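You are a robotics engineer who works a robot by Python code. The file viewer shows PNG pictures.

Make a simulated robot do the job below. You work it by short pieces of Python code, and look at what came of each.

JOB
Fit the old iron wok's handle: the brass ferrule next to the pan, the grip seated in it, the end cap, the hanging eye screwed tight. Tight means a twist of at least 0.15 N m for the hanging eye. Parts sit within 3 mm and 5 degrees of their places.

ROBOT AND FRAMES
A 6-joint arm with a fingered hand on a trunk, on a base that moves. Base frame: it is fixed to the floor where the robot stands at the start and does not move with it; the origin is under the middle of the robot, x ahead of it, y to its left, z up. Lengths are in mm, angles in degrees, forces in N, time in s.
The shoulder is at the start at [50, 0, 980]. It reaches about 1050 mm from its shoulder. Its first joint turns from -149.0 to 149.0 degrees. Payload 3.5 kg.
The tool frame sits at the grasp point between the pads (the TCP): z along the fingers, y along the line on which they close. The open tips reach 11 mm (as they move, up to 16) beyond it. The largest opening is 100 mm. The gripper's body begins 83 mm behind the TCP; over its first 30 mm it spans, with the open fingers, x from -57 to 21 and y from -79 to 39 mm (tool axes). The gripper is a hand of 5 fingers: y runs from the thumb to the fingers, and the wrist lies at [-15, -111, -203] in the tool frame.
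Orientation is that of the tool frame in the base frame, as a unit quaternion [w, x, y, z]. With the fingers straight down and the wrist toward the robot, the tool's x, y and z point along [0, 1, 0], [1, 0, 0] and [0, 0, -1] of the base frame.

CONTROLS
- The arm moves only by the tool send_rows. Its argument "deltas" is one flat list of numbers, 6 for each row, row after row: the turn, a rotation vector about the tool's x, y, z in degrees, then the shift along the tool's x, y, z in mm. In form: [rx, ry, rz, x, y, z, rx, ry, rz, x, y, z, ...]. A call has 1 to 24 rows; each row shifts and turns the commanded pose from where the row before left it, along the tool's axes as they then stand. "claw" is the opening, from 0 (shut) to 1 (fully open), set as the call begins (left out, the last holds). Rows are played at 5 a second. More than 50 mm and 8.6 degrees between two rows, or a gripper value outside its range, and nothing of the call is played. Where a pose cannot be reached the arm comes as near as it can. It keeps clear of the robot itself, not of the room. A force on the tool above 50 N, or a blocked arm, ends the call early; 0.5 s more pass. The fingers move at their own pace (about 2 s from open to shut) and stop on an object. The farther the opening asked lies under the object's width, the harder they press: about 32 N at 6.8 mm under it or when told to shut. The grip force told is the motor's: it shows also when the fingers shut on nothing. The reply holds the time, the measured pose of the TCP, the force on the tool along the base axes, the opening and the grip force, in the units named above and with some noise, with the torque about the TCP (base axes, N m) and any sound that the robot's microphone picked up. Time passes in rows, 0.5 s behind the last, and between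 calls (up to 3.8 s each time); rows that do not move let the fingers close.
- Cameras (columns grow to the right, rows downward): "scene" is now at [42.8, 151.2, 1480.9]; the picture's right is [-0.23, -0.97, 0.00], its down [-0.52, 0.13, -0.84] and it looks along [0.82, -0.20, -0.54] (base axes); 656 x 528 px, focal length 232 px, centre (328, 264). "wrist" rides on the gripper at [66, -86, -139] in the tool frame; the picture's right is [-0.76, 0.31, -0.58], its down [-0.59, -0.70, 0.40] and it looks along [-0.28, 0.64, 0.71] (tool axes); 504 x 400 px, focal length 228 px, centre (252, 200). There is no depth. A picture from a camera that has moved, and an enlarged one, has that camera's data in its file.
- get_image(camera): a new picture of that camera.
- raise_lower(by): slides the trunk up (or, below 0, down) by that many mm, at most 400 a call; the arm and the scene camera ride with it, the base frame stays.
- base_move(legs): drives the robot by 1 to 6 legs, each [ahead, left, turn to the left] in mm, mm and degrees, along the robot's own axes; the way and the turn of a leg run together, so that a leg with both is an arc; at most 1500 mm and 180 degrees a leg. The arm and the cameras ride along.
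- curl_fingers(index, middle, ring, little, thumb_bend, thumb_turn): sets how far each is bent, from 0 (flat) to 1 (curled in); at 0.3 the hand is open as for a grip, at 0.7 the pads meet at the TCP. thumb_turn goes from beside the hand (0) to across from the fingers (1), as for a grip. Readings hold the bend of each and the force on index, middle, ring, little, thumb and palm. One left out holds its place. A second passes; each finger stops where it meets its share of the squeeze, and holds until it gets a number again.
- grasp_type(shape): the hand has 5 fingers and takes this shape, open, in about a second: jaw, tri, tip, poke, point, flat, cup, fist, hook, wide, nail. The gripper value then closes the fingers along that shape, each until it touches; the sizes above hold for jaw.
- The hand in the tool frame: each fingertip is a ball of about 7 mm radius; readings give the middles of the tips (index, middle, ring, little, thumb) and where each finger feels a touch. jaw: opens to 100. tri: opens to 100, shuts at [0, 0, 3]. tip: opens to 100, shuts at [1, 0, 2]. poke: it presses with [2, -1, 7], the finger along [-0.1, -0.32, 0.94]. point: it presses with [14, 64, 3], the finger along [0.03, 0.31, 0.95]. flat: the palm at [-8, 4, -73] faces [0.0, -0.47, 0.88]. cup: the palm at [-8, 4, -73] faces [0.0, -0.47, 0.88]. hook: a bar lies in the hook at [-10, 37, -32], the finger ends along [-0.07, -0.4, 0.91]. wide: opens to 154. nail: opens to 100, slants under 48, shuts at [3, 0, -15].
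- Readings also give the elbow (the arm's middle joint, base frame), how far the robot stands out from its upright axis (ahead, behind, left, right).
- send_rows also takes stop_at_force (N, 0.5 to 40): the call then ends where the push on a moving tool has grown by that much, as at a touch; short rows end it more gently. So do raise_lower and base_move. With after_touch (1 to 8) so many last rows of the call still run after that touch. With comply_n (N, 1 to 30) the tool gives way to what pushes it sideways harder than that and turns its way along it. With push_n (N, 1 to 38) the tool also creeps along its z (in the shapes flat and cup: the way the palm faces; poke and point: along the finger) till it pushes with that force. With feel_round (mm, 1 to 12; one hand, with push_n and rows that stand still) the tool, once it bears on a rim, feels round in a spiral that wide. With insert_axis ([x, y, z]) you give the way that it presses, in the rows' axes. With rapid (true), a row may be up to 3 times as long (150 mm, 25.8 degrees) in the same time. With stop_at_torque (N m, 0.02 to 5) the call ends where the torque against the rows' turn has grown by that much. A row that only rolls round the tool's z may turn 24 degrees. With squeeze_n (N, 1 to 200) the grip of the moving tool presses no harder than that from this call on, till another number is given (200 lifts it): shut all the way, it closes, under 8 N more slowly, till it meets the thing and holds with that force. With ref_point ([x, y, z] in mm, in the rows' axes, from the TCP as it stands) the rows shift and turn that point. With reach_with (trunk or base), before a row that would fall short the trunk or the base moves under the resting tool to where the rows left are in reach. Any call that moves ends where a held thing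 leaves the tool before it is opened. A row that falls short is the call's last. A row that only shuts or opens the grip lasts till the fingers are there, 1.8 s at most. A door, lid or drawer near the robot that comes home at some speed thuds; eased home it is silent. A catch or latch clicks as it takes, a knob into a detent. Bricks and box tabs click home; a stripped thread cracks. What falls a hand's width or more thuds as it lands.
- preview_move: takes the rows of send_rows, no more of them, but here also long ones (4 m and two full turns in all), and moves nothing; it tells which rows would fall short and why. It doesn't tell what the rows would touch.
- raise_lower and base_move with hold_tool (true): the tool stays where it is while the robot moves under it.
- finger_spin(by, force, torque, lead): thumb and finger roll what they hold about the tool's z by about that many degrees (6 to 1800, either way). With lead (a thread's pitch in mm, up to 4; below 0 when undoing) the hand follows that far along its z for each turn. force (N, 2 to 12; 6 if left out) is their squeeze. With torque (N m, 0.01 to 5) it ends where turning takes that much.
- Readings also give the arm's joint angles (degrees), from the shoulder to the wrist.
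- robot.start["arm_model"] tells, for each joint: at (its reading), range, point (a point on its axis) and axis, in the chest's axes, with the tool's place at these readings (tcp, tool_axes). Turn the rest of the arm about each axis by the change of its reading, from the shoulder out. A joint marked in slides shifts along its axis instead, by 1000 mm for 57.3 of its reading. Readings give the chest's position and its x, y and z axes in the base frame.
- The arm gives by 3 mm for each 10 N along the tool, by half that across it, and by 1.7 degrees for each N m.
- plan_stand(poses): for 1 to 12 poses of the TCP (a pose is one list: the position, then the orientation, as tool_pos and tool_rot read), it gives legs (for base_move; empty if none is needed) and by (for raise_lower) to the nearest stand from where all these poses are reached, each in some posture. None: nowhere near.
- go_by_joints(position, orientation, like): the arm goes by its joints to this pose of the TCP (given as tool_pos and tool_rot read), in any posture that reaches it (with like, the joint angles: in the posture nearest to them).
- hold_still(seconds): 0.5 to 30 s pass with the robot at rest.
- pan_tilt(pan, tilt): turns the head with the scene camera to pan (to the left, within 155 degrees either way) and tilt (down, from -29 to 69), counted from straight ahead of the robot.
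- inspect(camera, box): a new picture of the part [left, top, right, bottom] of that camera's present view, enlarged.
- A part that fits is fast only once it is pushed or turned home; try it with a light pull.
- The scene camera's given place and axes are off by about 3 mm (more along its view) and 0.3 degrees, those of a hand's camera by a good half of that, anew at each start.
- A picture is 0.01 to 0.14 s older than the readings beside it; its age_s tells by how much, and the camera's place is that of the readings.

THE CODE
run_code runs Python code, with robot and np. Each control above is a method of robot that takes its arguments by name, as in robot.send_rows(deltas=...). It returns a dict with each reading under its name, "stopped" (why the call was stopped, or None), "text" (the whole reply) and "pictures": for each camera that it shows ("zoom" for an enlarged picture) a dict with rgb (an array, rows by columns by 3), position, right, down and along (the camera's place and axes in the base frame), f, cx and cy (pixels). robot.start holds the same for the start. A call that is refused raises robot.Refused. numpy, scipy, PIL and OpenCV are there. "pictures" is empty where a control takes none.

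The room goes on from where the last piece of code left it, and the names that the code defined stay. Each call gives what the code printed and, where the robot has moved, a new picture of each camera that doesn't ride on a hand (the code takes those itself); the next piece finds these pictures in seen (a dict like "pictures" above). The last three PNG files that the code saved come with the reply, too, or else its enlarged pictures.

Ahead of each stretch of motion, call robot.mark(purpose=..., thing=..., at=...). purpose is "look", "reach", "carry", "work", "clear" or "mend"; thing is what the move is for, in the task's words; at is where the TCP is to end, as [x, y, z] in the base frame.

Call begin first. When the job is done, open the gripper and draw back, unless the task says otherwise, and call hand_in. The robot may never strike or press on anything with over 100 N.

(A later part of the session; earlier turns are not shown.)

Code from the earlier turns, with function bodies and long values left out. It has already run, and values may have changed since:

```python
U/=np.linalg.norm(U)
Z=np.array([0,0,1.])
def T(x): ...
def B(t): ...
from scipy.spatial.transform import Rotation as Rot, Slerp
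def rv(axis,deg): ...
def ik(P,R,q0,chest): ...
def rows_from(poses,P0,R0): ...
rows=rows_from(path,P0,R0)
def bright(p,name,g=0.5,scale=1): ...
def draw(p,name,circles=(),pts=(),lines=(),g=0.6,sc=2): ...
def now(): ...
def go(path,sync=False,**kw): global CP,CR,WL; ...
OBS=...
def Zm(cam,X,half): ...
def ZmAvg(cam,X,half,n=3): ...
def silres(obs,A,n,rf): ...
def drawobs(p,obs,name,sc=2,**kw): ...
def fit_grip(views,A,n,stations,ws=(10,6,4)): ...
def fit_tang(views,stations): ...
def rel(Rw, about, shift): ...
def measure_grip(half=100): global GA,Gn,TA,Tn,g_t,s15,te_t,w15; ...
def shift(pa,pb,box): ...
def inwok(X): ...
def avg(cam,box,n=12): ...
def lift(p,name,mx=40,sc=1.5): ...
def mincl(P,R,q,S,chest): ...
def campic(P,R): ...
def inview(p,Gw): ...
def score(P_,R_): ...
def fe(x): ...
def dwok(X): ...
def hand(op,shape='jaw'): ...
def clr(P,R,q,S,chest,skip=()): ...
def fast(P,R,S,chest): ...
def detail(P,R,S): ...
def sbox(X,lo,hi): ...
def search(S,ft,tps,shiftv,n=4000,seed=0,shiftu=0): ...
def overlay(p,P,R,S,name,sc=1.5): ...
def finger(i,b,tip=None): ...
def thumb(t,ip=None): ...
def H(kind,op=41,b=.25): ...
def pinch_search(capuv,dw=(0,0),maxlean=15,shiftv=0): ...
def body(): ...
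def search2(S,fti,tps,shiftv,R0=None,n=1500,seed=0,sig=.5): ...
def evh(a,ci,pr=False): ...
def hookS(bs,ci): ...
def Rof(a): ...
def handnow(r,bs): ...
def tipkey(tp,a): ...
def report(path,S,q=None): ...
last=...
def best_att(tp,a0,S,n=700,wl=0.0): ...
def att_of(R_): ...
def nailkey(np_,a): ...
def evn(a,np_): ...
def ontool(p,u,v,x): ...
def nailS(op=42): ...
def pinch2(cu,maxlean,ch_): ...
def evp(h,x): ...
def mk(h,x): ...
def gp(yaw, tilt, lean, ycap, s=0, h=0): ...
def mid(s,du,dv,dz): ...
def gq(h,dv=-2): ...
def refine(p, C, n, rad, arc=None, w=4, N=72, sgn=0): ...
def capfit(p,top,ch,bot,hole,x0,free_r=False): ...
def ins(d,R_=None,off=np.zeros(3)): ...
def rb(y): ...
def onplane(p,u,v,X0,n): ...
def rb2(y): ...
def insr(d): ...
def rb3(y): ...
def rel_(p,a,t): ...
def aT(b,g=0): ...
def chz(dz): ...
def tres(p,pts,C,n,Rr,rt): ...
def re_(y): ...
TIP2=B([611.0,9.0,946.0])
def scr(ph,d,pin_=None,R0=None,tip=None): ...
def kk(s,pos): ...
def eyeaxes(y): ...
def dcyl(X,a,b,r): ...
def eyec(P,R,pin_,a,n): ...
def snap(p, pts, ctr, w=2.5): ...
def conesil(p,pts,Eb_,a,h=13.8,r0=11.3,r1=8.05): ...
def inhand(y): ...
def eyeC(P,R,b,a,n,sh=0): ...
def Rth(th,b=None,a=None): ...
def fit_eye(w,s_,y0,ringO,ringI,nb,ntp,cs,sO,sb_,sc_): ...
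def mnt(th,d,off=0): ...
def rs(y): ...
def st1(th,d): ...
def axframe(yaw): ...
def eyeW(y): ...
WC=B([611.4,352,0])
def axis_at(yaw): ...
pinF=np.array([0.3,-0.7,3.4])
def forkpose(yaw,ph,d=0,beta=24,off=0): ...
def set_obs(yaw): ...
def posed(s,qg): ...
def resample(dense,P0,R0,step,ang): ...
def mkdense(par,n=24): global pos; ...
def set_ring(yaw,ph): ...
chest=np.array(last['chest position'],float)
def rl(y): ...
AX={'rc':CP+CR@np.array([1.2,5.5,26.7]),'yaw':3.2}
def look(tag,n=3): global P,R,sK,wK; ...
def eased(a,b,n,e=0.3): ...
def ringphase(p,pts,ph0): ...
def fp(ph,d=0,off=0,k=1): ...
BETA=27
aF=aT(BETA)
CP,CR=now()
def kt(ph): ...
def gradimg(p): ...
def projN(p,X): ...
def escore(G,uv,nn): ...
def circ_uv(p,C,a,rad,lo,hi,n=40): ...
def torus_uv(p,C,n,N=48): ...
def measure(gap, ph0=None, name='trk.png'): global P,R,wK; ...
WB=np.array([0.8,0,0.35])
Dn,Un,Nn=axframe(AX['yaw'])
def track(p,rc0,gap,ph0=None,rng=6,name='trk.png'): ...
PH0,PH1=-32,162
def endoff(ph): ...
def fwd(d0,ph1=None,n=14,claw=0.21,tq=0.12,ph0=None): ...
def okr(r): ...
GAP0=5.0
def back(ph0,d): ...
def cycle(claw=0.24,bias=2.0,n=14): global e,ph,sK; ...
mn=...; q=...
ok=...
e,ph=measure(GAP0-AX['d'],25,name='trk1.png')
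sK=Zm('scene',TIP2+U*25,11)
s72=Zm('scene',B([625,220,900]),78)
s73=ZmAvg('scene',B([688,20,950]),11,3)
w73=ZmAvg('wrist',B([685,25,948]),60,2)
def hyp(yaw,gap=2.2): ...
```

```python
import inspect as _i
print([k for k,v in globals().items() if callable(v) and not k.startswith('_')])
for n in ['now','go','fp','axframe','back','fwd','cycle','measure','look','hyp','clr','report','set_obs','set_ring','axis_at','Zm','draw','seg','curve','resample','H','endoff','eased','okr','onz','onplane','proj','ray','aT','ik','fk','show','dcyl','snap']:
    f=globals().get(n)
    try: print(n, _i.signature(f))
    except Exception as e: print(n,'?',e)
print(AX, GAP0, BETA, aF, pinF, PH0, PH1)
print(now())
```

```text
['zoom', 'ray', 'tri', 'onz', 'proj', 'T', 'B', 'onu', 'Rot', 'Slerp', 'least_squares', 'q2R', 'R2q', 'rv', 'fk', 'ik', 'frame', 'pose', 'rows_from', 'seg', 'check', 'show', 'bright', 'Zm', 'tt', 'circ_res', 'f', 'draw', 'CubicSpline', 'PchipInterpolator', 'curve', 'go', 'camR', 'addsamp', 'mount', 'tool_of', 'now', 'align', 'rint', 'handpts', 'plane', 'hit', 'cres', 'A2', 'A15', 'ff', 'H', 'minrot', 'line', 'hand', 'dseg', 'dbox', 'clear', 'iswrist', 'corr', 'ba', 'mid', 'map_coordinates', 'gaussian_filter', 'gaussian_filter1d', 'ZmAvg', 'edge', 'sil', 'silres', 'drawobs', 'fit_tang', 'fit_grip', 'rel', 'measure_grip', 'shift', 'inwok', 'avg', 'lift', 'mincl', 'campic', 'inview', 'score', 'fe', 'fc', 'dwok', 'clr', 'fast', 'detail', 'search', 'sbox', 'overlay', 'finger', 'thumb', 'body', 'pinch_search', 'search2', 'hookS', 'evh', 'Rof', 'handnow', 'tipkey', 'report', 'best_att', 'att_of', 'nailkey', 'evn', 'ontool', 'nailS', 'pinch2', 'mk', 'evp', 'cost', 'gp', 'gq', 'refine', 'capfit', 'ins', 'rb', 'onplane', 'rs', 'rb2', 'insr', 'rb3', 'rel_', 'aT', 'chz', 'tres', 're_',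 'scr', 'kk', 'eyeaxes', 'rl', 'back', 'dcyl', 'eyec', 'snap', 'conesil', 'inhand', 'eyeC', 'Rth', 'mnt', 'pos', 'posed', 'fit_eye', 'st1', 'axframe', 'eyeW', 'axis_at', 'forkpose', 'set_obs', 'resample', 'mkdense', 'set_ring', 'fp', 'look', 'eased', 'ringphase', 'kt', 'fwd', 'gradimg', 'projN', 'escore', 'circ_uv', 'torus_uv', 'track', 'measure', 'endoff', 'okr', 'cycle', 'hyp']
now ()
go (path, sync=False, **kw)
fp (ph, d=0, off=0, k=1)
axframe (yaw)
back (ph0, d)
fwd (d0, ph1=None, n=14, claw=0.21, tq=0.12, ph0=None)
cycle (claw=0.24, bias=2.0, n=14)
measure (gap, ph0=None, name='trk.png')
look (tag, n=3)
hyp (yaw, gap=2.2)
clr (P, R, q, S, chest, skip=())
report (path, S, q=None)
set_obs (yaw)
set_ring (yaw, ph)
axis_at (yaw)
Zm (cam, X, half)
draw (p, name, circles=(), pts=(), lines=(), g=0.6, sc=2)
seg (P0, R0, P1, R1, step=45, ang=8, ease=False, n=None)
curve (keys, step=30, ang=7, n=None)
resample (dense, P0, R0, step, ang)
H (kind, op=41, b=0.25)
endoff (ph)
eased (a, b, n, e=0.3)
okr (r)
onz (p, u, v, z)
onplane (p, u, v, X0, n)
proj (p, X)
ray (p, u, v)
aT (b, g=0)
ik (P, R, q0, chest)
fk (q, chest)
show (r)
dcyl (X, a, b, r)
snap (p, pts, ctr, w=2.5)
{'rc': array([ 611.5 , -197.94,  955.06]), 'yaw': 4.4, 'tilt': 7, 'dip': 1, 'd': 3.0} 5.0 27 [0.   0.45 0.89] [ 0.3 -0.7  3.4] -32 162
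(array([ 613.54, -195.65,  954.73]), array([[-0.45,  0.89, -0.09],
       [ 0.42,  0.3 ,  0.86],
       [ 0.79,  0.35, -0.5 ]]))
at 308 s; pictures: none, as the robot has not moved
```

```python
from PIL import Image
s=robot.get_image(camera='scene'); w=robot.get_image(camera='wrist')
ps=s['pictures']['scene']; pw=w['pictures']['wrist']
Image.fromarray(bright(ps['rgb']) if False else ps['rgb']).resize((1312,1056),Image.LANCZOS).save('a_scene.png')
Image.fromarray(pw['rgb']).resize((1008,800),Image.LANCZOS).save('a_wrist.png')
print(s['text'])
print(T(np.array([611.5,-197.94,955.06])), B([0,0,0]), B([1,0,0])-B([0,0,0]))
print(hyp(12))
import dis
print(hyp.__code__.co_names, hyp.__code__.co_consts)
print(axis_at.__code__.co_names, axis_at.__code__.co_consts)
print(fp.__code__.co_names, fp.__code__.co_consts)
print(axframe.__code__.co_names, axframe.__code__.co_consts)
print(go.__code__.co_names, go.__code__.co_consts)
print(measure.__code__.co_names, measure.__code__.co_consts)
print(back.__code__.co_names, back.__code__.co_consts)
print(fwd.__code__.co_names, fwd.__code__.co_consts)
```

```text
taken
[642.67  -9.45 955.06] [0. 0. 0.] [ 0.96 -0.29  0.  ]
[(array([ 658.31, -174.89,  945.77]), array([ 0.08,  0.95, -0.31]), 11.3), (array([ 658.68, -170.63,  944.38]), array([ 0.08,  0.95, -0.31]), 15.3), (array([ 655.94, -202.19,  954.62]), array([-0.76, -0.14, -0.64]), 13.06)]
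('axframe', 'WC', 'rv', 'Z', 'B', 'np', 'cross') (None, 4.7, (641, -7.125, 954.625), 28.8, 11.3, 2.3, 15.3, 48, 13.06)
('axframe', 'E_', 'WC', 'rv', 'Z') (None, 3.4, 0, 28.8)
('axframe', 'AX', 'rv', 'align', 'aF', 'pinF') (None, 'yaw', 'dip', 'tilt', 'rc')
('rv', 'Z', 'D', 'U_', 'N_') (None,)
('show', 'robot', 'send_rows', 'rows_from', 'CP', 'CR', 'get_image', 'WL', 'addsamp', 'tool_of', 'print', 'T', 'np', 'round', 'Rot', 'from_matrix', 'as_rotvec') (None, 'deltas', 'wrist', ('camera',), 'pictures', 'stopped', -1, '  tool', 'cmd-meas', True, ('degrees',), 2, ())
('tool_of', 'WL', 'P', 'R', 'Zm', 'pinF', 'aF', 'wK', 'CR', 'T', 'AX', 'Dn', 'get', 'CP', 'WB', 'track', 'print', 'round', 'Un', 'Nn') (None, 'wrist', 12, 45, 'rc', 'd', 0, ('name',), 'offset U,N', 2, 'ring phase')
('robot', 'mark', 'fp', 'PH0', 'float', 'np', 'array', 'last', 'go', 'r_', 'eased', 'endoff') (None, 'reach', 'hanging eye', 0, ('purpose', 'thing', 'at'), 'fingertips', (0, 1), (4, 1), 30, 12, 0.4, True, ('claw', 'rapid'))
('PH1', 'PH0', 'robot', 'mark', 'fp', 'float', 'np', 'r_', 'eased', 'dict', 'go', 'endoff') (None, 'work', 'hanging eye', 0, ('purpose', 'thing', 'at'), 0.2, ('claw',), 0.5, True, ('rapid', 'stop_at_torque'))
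at 308 s; pictures: a_scene.png, a_wrist.png
```

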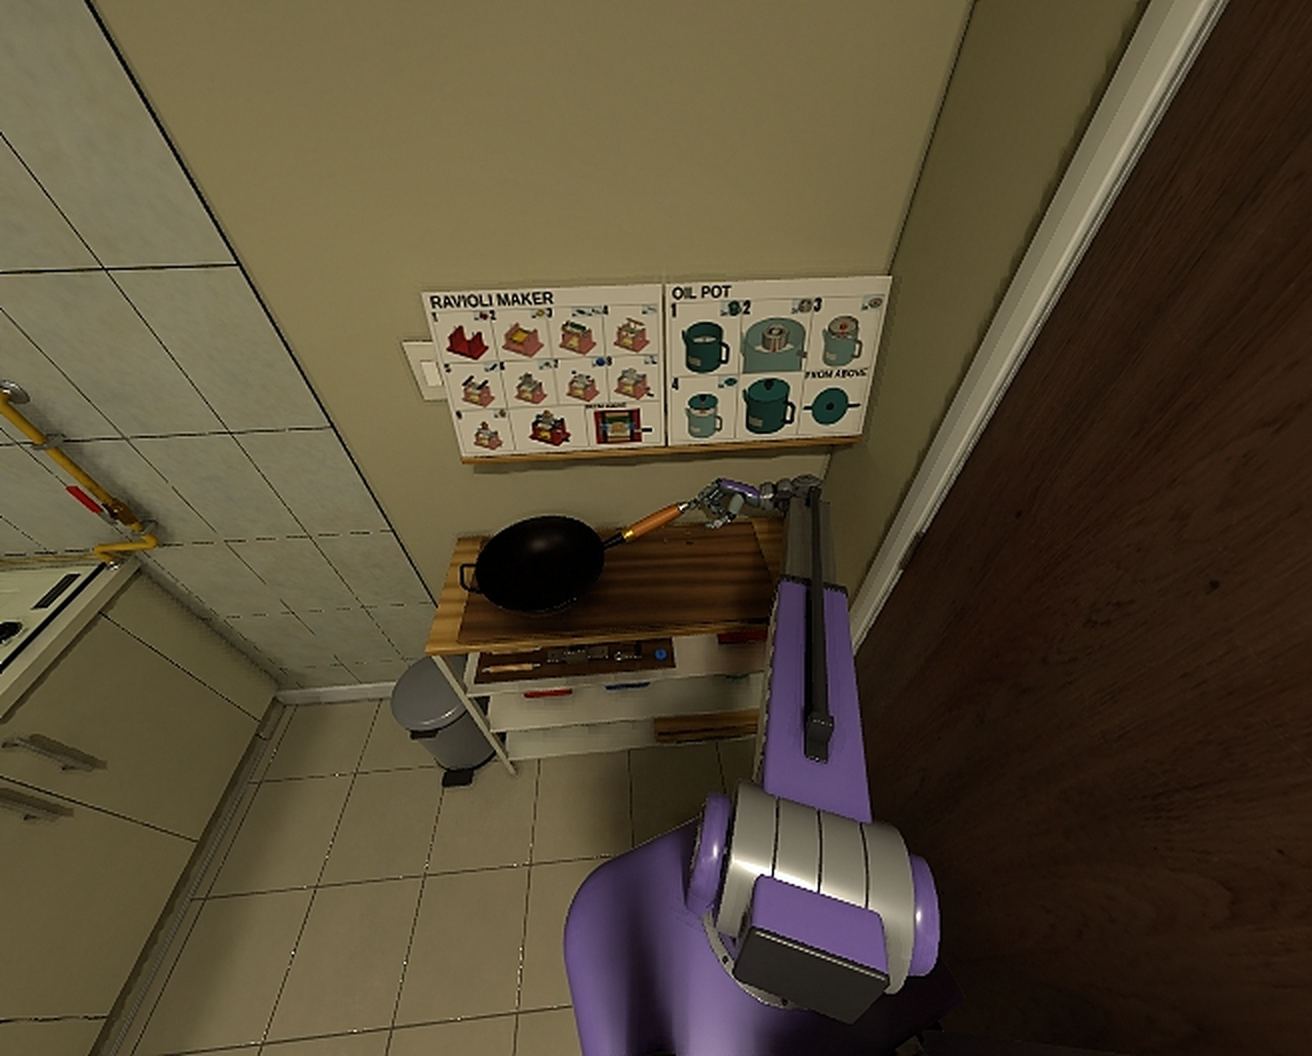

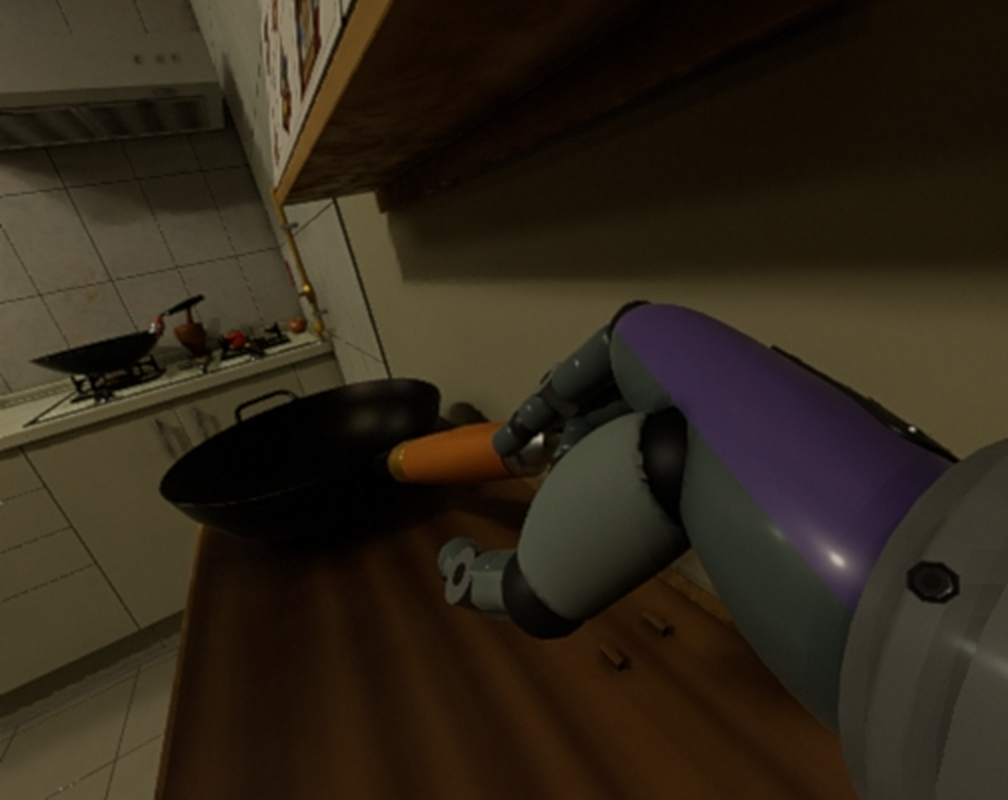

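```python
X=B([680,20,952])
zs=Zm('scene',X,30); zw=Zm('wrist',B([690,10,952]),45)
print(type(zs), zs.keys() if hasattr(zs,'keys') else None)
draw(zs,'b_s.png',sc=2); draw(zw,'b_w.png',sc=2)
r=robot.hold_still(seconds=0.5) if False else None
print(last.keys() if hasattr(last,'keys') else last)
print(last['text'])
```

```text
<class 'dict'> dict_keys(['position', 'right', 'down', 'along', 'f', 'cx', 'cy', 'age_s', 'rgb'])
dict_keys(['stopped', 'text', 'time', 'tool_pos', 'tool_rot', 'wrist_force', 'torque', 'grip_width', 'finger_force', 'shape', 'bend', 'finger forces', 'fingertips', 'joint angles', 'elbow', "joints allow a turn about the tool's z of", 'trunk travel left (down, up)', 'robot x, y, heading', 'stands out', 'chest position', 'chest axes', 'head pan, tilt', 'pictures'])
time: 308.1
tool_pos: [614.7, -196.4, 953.5]
tool_rot: [-0.293, 0.435, 0.75, 0.403]
wrist_force: [-0.2, -0.4, -0.3]
torque: [0.02, -0.02, 0.0]
grip_width: 41.8
finger_force: 0.1
shape: tip
bend: [0.54, 0.91, 0.94, 0.96, 0.54, 1.0]
finger forces: [0.1, 0.0, 0.1, 0.0, 0.0, 0.0]
fingertips: [[0.2, 27.2, 4.1], [-9.0, -11.7, -32.0], [-22.7, -17.1, -40.9], [-32.6, -16.2, -48.3], [-0.4, -29.1, 2.3]]
joint angles: [38.0, 76.4, 0.0, 14.9, 77.0, -96.9, -51.7]
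elbow: [463.1, -347.2, 1030.0]
joints allow a turn about the tool's z of: [140.0, 0.0]
trunk travel left (down, up): [-675.0, 35.0]
robot x, y, heading: [-74.4, 38.7, -0.2]
stands out: [749.0, 334.0, 310.0, 495.0]
chest position: [-76.7, 33.7, 1180.1]
chest axes: [[1.0, -0.0014, -0.0008], [0.0014, 1.0, 0.0003], [0.0008, -0.0003, 1.0]]
head pan, tilt: [-22.1, 45.0]
at 308 s; pictures: b_s.png, b_w.png
```

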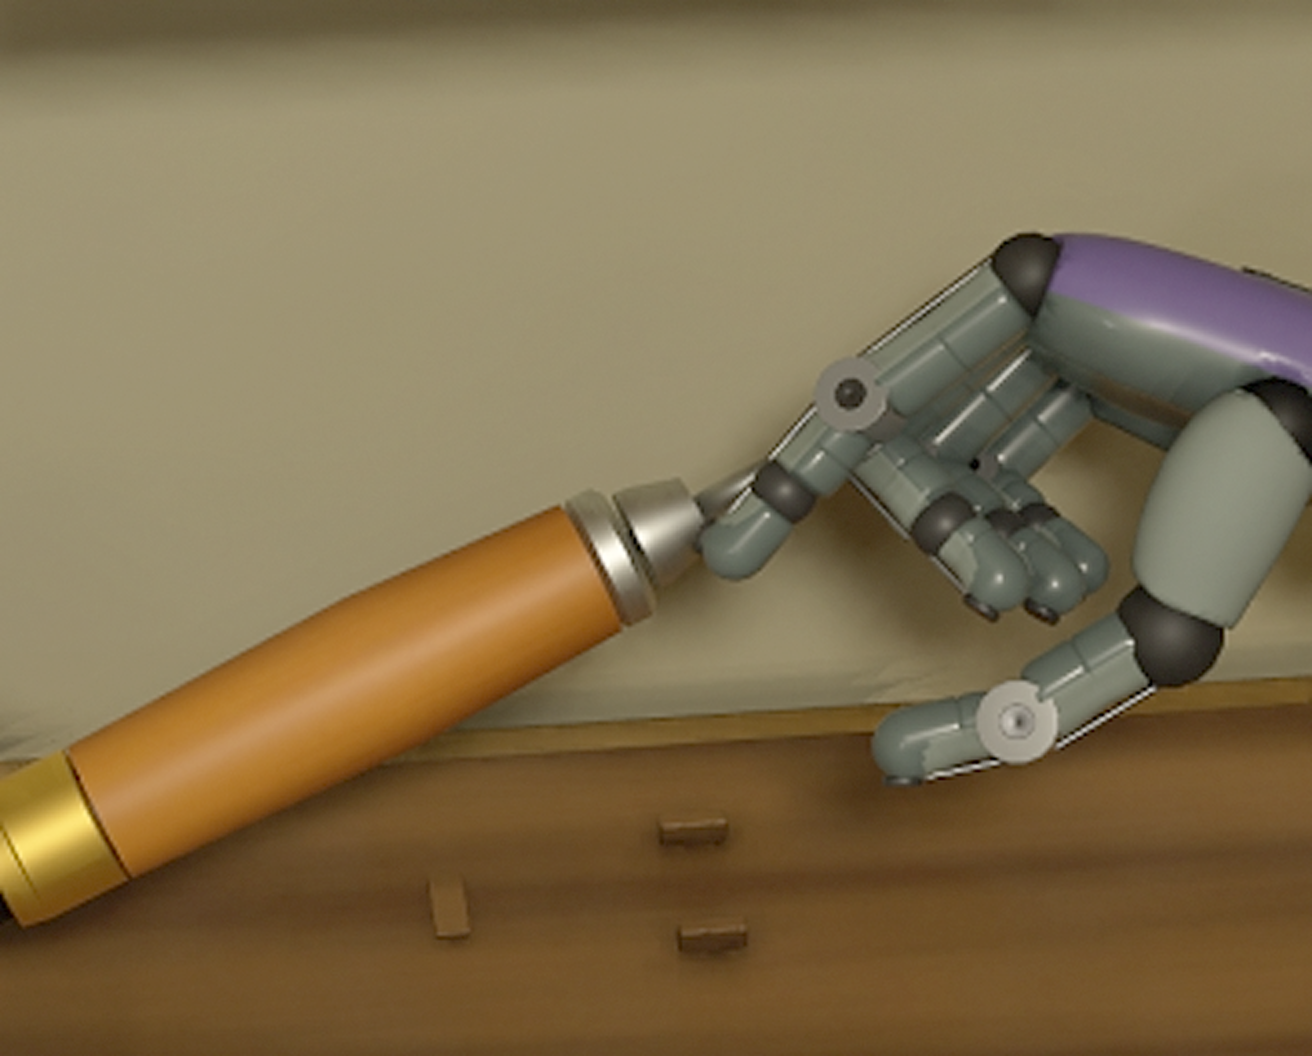

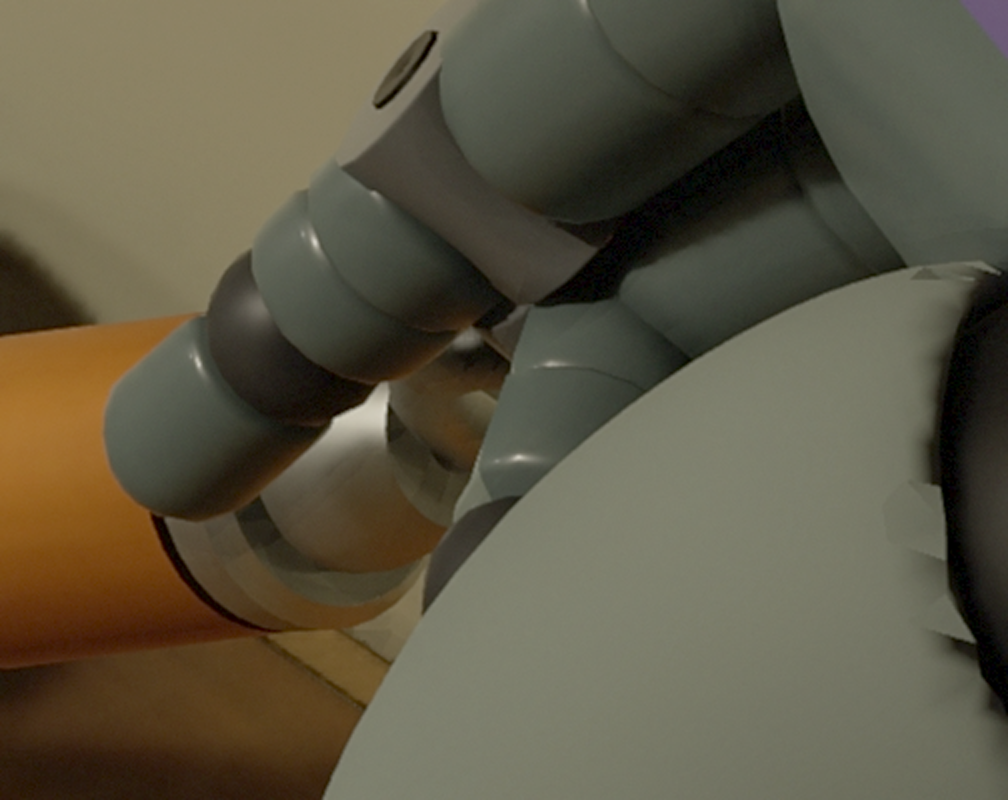

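```python
P0,R0=now()
TR=np.array([T(np.eye(3)[i]) for i in range(3)]).T
print('tool axes in T (cols)\n',(TR@R0).round(2))
rc=B([694,1,955]); print('ring in tool',(R0.T@(rc-P0)).round(1))
S=H('tip',41.8); print(type(S), len(S))
for s_ in S: print(s_)
print(OBS if not callable(OBS) else 'call')
print(WB, WC, T(WC))
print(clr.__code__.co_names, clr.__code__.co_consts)
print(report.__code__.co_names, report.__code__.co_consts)
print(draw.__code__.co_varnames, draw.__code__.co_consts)
```

```text
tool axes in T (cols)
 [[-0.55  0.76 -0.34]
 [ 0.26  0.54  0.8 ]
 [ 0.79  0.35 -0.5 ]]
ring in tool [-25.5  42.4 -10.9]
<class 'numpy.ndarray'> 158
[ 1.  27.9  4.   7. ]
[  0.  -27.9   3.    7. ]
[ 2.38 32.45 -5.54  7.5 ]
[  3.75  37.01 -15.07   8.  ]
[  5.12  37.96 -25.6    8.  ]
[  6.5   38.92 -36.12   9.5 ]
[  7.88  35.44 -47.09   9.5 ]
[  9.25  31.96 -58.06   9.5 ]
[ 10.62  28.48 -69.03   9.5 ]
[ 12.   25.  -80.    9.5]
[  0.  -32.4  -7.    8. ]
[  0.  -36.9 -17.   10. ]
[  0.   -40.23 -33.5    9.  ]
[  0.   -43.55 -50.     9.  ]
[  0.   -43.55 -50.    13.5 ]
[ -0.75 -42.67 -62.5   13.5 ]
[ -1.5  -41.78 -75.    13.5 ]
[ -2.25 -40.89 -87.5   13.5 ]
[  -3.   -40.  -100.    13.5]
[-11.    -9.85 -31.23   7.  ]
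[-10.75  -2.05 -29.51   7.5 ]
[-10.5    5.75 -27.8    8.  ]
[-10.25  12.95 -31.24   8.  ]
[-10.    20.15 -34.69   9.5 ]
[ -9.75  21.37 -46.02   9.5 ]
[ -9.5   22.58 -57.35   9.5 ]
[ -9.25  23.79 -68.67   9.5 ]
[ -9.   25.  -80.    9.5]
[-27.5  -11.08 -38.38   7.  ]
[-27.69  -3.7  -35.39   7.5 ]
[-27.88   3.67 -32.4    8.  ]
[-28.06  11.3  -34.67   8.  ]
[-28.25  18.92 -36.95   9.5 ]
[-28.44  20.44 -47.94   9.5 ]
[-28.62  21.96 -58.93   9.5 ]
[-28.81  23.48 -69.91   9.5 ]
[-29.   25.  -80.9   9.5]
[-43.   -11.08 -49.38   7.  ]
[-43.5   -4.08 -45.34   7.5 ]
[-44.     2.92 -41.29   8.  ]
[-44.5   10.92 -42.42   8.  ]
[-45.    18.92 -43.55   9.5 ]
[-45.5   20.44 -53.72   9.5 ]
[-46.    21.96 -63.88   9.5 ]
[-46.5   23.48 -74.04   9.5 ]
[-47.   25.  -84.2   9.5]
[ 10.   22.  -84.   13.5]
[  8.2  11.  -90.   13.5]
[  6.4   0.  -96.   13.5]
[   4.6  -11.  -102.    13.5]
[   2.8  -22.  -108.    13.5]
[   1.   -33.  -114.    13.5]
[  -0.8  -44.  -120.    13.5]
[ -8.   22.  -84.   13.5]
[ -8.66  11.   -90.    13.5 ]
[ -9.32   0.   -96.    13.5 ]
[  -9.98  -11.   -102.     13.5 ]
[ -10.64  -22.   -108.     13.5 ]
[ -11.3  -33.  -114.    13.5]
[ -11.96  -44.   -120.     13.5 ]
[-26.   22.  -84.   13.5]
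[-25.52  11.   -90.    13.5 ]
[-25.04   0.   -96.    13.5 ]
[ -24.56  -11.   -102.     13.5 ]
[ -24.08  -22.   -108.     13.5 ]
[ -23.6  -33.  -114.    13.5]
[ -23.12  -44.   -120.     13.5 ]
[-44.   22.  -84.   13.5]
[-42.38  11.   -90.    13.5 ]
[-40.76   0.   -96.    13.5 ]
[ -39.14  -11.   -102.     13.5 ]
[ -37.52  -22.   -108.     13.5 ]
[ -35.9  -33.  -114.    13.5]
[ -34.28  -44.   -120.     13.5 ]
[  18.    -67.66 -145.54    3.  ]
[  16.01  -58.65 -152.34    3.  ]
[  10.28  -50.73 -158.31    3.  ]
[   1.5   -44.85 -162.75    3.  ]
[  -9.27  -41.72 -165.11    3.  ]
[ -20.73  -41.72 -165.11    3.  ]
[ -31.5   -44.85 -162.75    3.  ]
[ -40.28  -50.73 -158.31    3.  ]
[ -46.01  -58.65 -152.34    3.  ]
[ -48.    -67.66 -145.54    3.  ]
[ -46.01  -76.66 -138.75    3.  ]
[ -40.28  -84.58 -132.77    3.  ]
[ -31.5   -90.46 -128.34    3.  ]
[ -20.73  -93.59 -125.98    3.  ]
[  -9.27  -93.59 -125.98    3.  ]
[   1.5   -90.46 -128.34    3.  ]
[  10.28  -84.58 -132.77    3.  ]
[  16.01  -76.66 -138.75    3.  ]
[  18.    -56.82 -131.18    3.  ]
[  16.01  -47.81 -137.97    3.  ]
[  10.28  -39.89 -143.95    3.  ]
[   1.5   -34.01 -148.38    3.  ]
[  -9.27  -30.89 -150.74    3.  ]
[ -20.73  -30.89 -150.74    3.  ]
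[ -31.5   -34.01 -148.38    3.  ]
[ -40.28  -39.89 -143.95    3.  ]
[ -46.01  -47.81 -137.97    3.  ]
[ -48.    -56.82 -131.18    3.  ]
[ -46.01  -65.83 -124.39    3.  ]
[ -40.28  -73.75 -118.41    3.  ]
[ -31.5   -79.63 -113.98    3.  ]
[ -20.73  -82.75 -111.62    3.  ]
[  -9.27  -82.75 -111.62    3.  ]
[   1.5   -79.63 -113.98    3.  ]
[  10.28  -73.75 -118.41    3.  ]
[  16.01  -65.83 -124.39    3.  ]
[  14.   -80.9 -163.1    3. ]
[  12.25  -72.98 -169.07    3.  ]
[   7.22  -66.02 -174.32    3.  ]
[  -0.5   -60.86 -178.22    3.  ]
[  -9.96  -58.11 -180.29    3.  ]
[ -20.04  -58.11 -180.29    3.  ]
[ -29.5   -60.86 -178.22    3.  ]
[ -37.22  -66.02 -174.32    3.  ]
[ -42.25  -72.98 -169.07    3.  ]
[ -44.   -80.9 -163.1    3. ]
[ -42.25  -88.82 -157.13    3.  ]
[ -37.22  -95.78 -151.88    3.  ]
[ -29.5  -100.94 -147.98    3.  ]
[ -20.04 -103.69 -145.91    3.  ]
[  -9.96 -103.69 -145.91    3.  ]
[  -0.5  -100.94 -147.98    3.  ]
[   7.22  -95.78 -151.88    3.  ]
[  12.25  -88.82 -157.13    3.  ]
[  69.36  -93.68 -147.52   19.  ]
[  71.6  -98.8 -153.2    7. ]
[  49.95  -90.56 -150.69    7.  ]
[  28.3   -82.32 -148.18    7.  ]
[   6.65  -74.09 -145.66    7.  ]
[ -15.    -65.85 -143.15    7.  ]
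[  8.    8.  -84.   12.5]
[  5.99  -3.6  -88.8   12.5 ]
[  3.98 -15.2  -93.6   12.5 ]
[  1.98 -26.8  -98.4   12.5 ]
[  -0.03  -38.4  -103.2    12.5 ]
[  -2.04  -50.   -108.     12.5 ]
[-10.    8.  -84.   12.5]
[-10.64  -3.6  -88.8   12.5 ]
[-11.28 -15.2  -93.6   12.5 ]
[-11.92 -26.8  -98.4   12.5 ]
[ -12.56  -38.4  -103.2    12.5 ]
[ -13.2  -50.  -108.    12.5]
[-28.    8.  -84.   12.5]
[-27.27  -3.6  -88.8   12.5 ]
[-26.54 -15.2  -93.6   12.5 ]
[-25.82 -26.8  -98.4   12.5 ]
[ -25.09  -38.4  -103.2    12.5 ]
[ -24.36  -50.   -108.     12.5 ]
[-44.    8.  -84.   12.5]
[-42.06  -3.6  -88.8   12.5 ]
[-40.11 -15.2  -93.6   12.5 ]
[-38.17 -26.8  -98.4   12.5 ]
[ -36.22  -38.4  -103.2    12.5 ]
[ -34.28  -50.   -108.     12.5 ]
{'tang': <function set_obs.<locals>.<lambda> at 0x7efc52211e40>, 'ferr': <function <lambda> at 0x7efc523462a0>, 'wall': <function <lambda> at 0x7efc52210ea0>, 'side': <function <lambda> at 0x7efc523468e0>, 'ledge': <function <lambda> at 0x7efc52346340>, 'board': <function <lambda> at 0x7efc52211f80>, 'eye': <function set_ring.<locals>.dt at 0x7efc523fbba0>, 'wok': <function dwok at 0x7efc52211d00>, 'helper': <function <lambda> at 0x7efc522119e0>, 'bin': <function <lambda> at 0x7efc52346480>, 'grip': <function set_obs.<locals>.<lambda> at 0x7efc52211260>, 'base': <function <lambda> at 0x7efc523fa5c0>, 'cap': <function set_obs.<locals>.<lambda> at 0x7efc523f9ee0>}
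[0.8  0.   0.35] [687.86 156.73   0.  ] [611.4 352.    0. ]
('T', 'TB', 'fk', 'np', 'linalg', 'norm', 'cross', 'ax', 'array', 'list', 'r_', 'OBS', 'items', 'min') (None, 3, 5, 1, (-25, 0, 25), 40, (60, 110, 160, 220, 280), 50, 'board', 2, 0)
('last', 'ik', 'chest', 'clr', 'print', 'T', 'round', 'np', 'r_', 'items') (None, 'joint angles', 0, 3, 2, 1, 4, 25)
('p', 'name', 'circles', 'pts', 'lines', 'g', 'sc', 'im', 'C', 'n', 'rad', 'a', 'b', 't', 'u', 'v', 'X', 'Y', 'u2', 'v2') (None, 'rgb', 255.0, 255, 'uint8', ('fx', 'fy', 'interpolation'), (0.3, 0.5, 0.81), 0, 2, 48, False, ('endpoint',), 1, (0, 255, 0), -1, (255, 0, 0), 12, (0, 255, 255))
at 308 s; pictures: none, as the robot has not moved
```

```python
def model(rcT,yaw,gap=2.2,ph=48):
    Dn_,Un_,Nn_=axframe(yaw); rc=B(rcT)
    n=np.cos(np.radians(ph))*Nn_*0
    C=[(rc+Dn_*15.1,Dn_,8.05),(rc+Dn_*28.8,Dn_,11.3),(rc+Dn_*(28.8+gap+9),Dn_,15.3),(rc+Dn_*(28.8+gap+3),Dn_,15.3)]
    L=[(rc-Dn_*16.3,rc+Dn_*200)]
    return C,L
print(axframe(0), [T(x) for x in axframe(0)], [T(x) for x in axframe(14)])
C,L=model([694,1,955],14)
draw(zs,'c_s.png',circles=C,lines=L,sc=2); draw(zw,'c_w.png',circles=C,lines=L,sc=2)
```

```text
(array([ 0.28,  0.91, -0.31]), array([ 0.96, -0.29, -0.  ]), array([0.09, 0.29, 0.95])) [array([-0.  ,  0.95, -0.31]), array([ 1.,  0., -0.]), array([-0.  ,  0.31,  0.95])] [array([-0.23,  0.92, -0.31]), array([ 0.97,  0.24, -0.  ]), array([-0.07,  0.3 ,  0.95])]
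at 308 s; pictures: c_s.png, c_w.png
```

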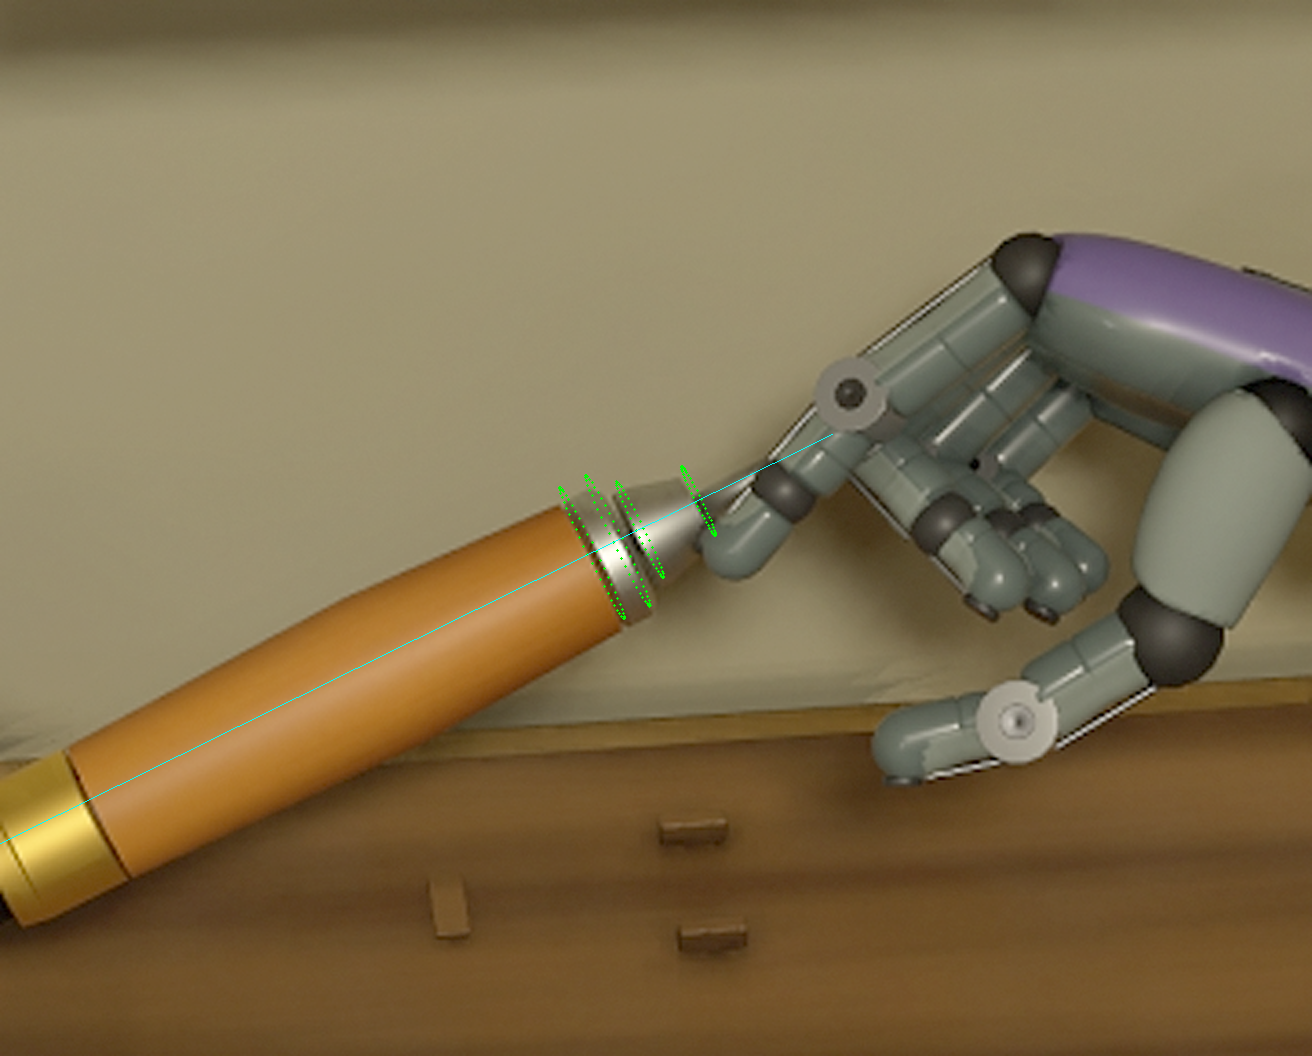

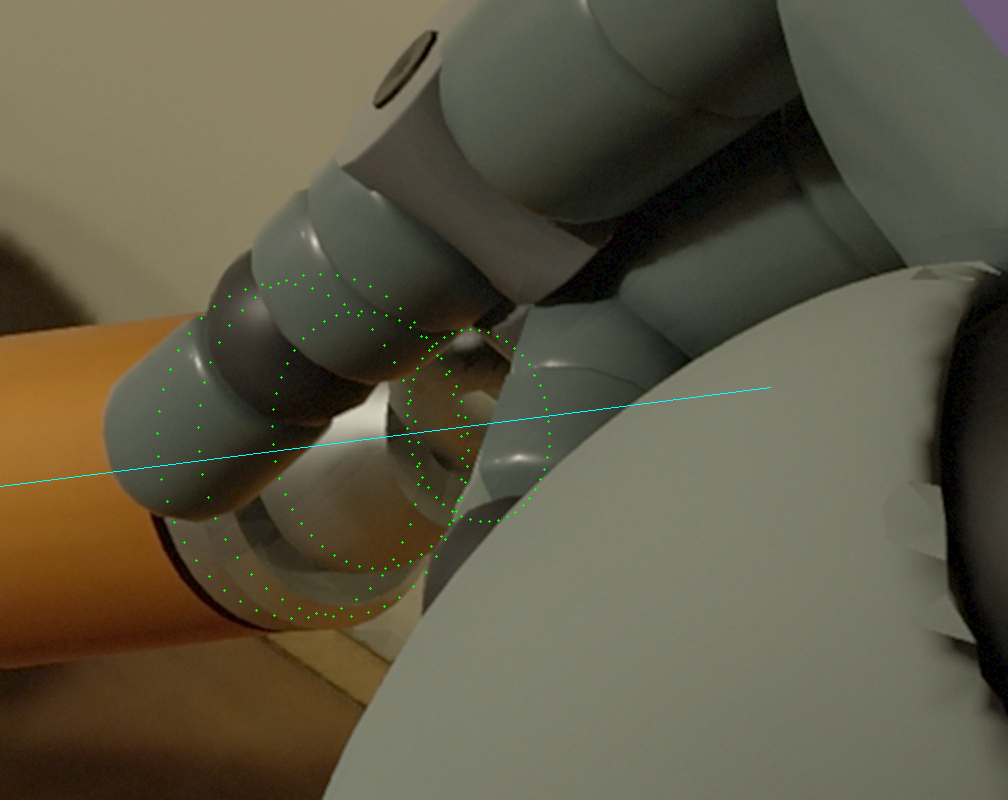

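```python
Xt=np.array([[700.,0,950]])
for k in ['wall','ledge','eye','cap','grip']: print(k,OBS[k](Xt))
def ringnormal(yaw,ph):
    Dn_,Un_,Nn_=axframe(yaw); return Dn_,Un_,Nn_
print(hyp(12)[2], T(hyp(12)[2][1]))
# tip line direction for hand phase ph
for ph in (-32,0,48,90):
    P,R=fp(ph,0); print(ph,T(R@np.array([0,0.891,-0.454])).round(2), T(R@np.array([1,0,0.])).round(2))
```

```text
wall [79.5]
ledge [163.]
eye [54.44]
cap [55.81]
grip [67.49]
(array([ 655.94, -202.19,  954.62]), array([-0.76, -0.14, -0.64]), 13.06) [-0.68 -0.36 -0.64]
-32 [0.84 0.12 0.54] [-0.55  0.27  0.79]
0 [ 1.   -0.04  0.03] [-0.02  0.29  0.96]
48 [ 0.68 -0.24 -0.69] [0.73 0.17 0.67]
90 [ 0.02 -0.29 -0.96] [ 1.   -0.04  0.03]
at 308 s; pictures: none, as the robot has not moved
```

```python
def set_handle(rcT,yaw,ph,gap=2.2):
    Dn_,Un_,Nn_=[T(x) for x in axframe(yaw)]; rc=np.array(rcT,float)
    n=np.sin(np.radians(ph))*Un_+np.cos(np.radians(ph))*Nn_
    def dt(X):
        Y=X-rc; h=Y@n; r=np.linalg.norm(Y-np.outer(h,n),axis=1)
        return np.hypot(r-13.06,h)-3.26
    OBS['eye']=dt
    OBS['tang']=lambda X: np.minimum(dcyl(X,rc+Dn_*15.1,rc+Dn_*22,9.7),dcyl(X,rc+Dn_*22,rc+Dn_*28.8,11.3))
    OBS['cap']=lambda X: dcyl(X,rc+Dn_*(28.8+gap),rc+Dn_*(37.8+gap),15.3)
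    OBS['grip']=lambda X: dcyl(X,rc+Dn_*(37.8+gap),rc+Dn_*(170+gap),17.5)
    return n
print(set_handle([691,0.5,954.7],13.7,48))
q0=np.array(last['joint angles'],float)
S=H('tip',42)
print(clr(P0,R0,q0,S,chest))
AX0=dict(AX)
def fpx(rcT,hy,ph):
    old=dict(AX); AX.update(rc=B(rcT),yaw=hy,tilt=0)
    out=fp(ph,0); AX.update(old); return out
Pc,Rc=fpx([642.67,-9.45,955.06],-2.6,-32); print(T(Pc),np.degrees(Rot.from_matrix(Rc.T@R0).magnitude()))
for hy in (-2.6,-6,-10,-15):
  for ph in (-32,-40):
    P,R=fpx([691,0.5,954.7],hy,ph)
    o=ik(P,R,q0,chest); q=o[0]
    print(hy,ph,np.round(q,0),o[1:], {k:(np.round(v,1)) for k,v in clr(P,R,q,S,chest).items() if np.min(v if np.isscalar(v) else v[0])<40})
```

```text
[0.67 0.38 0.64]
{'tang': 11.020674582641774, 'ferr': 139.61497538400815, 'wall': 52.63202175924198, 'side': 56.22758352845338, 'ledge': 43.79726507063438, 'board': 126.06980342380427, 'eye': 4.117910534187523, 'wok': 206.6769706189728, 'helper': 466.68850509513135, 'bin': 769.6881564094718, 'grip': 20.66996393372675, 'base': 617.062396434987, 'cap': 13.817920732646485}
[644.56 -11.87 956.7 ] 2.416919273976483
-2.6 -32 [ 36.  77.   0.  17.  77. -95. -48.] (2.926228431329414e-13,) {'tang': 12.9, 'wall': 3.7, 'eye': 10.4, 'grip': 27.6, 'cap': 20.1}
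-2.6 -40 [ 36.  77.   0.  17.  78. -96. -56.] (2.2438060967952744e-13,) {'tang': 12.5, 'wall': 3.4, 'eye': 10.9, 'grip': 27.0, 'cap': 19.6}
-6 -32 [ 37.  77.   0.  17.  78. -92. -48.] (2.9655625208058947e-13,) {'tang': 13.8, 'wall': 7.9, 'eye': 10.1, 'grip': 29.0, 'cap': 21.5}
-6 -40 [ 37.  77.   0.  17.  79. -93. -56.] (6.672678531159029e-10,) {'tang': 13.4, 'wall': 7.4, 'eye': 10.5, 'grip': 28.4, 'cap': 20.9}
-10 -32 [ 37.  77.   0.  16.  78. -89. -47.] (3.759786659201478e-13,) {'tang': 14.9, 'wall': 13.2, 'eye': 9.9, 'grip': 30.7, 'cap': 23.1}
-10 -40 [ 37.  77.   0.  16.  79. -90. -55.] (3.6842544251505834e-13,) {'tang': 14.4, 'wall': 12.4, 'eye': 10.2, 'grip': 30.0, 'cap': 22.5}
-15 -32 [ 37.  76.   0.  15.  80. -84. -47.] (2.3994502243683043e-13,) {'tang': 16.2, 'wall': 20.2, 'eye': 9.6, 'grip': 32.9, 'cap': 25.2}
-15 -40 [ 37.  77.   0.  15.  80. -85. -55.] (1.3659339927458345e-13,) {'tang': 15.7, 'wall': 19.2, 'eye': 9.9, 'grip': 32.1, 'cap': 24.4}
at 308 s; pictures: none, as the robot has not moved
```

```python
CP,CR=CP,CR
rcT=np.array([691,0.5,954.7]); rcB=B(rcT)
Pc,Rc=fpx(rcT,-18,-36)
print('tool y . ring normal',T(Rc[:,1])@set_handle(rcT,13.7,48), 'tool y . axis',Rc[:,1]@axframe(13.7)[0])
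r0=CR.T@(rcB-CP); print(r0)
tk=[0,0.2,0.55,0.75,1.0]
rk=np.array([r0,[-33,38,-5],[-33,8,2],[-22,0,3.4],[0.3,-0.7,3.4]])
from scipy.interpolate import PchipInterpolator as PC
fr=PC(tk,rk); 
def sm(x): x=np.clip(x,0,1); return x*x*(3-2*x)
sl=Slerp([0,1],Rot.from_matrix([CR,Rc]))
def catchpath(n):
    out=[]
    for i in range(1,n+1):
        t=i/n; t=0.5*t+0.5*sm(t)
        R=sl(sm(t/0.75)).as_matrix(); out.append((rcB-R@fr(t),R))
    return out
def chk(path,S,q=None,thr=25):
    q=np.array(last['joint angles'],float) if q is None else q
    for P,R in path:
        o=ik(P,R,q,chest); q=o[0]
        print(T(P).round(0),np.round(q,0),round(o[1],2),{k:round(v,1) for k,v in clr(P,R,q,S,chest).items() if v<thr})
    return q
qc=chk(catchpath(20),H('tip',42))
pth=catchpath(12)
rows=rows_from(CP,CR,pth); print(np.round(np.reshape(rows,(-1,6)),1))
print(robot.preview_move(deltas=rows)['text'])
```

```text
tool y . ring normal 0.9446372655505237 tool y . axis 0.0009167871795059937
[-23.98  40.5   -7.61]
[643.  -9. 957.] [ 38.  77.   0.  15.  77. -97. -51.] 0.0 {'tang': 13.0, 'eye': 5.5, 'grip': 23.8, 'cap': 17.0}
[643.  -8. 959.] [ 38.  77.   0.  15.  77. -97. -51.] 0.0 {'tang': 14.7, 'eye': 7.5, 'grip': 24.5, 'cap': 18.0}
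[642.  -7. 962.] [ 38.  77.   0.  14.  77. -96. -51.] 0.0 {'tang': 16.5, 'eye': 9.6, 'cap': 19.1}
[641.  -6. 964.] [ 38.  77.   0.  14.  77. -95. -51.] 0.0 {'tang': 17.8, 'eye': 11.4, 'cap': 19.9}
[642.  -5. 965.] [ 38.  77.   0.  14.  78. -94. -51.] 0.0 {'tang': 18.0, 'eye': 12.1, 'cap': 20.0}
[644.  -3. 966.] [ 38.  77.   0.  14.  78. -93. -51.] 0.0 {'tang': 17.1, 'eye': 11.8, 'cap': 19.4}
[648.  -1. 968.] [ 38.  77.   0.  14.  78. -91. -50.] 0.0 {'tang': 16.1, 'eye': 10.8, 'grip': 24.7, 'cap': 18.6}
[654.   2. 971.] [ 38.  77.   0.  13.  79. -89. -50.] 0.0 {'tang': 16.0, 'eye': 10.6, 'grip': 24.8, 'cap': 18.6}
[659.   5. 974.] [ 37.  77.   0.  13.  79. -87. -50.] 0.0 {'tang': 17.4, 'eye': 11.4, 'cap': 19.9}
[665.   7. 977.] [ 37.  78.   0.  13.  80. -85. -49.] 0.0 {'tang': 19.9, 'eye': 10.7, 'cap': 22.0}
[669.   9. 979.] [ 37.  78.   0.  13.  80. -84. -49.] 0.0 {'tang': 22.1, 'eye': 10.8, 'cap': 24.0}
[673.   9. 978.] [ 37.  78.   0.  13.  80. -83. -49.] 0.0 {'tang': 22.6, 'eye': 11.0, 'cap': 25.0}
[677.   8. 977.] [ 37.  78.   0.  13.  81. -82. -49.] 0.0 {'tang': 21.9, 'eye': 11.5}
[680.   7. 974.] [ 37.  77.   0.  13.  81. -81. -49.] 0.0 {'tang': 20.7, 'eye': 10.9}
[683.   5. 971.] [ 37.  77.   0.  13.  81. -81. -49.] 0.0 {'tang': 18.9, 'eye': 9.6, 'cap': 24.6}
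[685.   4. 968.] [ 37.  77.   0.  13.  81. -81. -50.] 0.0 {'tang': 17.4, 'eye': 8.7, 'cap': 24.4}
[687.   2. 965.] [ 37.  77.   0.  14.  81. -82. -50.] 0.0 {'tang': 16.4, 'eye': 8.3, 'cap': 24.5}
[689.   0. 962.] [ 37.  77.   0.  14.  81. -82. -50.] 0.0 {'tang': 16.1, 'eye': 8.4, 'cap': 24.9}
[691.  -1. 959.] [ 37.  76.   0.  14.  81. -82. -50.] 0.0 {'tang': 16.1, 'eye': 8.8}
[692.  -2. 956.] [ 37.  76.   0.  14.  81. -82. -50.] 0.0 {'tang': 16.5, 'wall': 23.9, 'eye': 9.6}
Traceback (most recent call last):
  File "code206", line 26, in <module>
    rows=rows_from(CP,CR,pth); print(np.round(np.reshape(rows,(-1,6)),1))
  File "code10", line 5, in rows_from
    for Pn,Rn in poses:
        ^^^^^
TypeError: cannot unpack non-iterable numpy.float64 object
at 308 s; pictures: none, as the robot has not moved
```

```python
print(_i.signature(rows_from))
robot.mark(purpose='mend',thing='hanging eye',at=[float(x) for x in Pc])
r=go(pth)
zw=Zm('wrist',rcB,45); zs=Zm('scene',rcB,30)
C,L=model(rcT,13.7)
nB=B(set_handle(rcT,13.7,48))
C.append((rcB,nB,13.06))
draw(zs,'d_s.png',circles=C,lines=L,sc=2); draw(zw,'d_w.png',circles=C,lines=L,sc=2)
```

```text
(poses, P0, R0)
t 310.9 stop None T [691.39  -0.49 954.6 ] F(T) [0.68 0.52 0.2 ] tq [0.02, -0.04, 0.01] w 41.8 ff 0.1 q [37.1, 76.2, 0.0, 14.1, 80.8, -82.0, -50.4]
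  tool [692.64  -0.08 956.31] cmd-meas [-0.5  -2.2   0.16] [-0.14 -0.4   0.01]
at 311 s; pictures: scene, d_s.png, d_w.png
```

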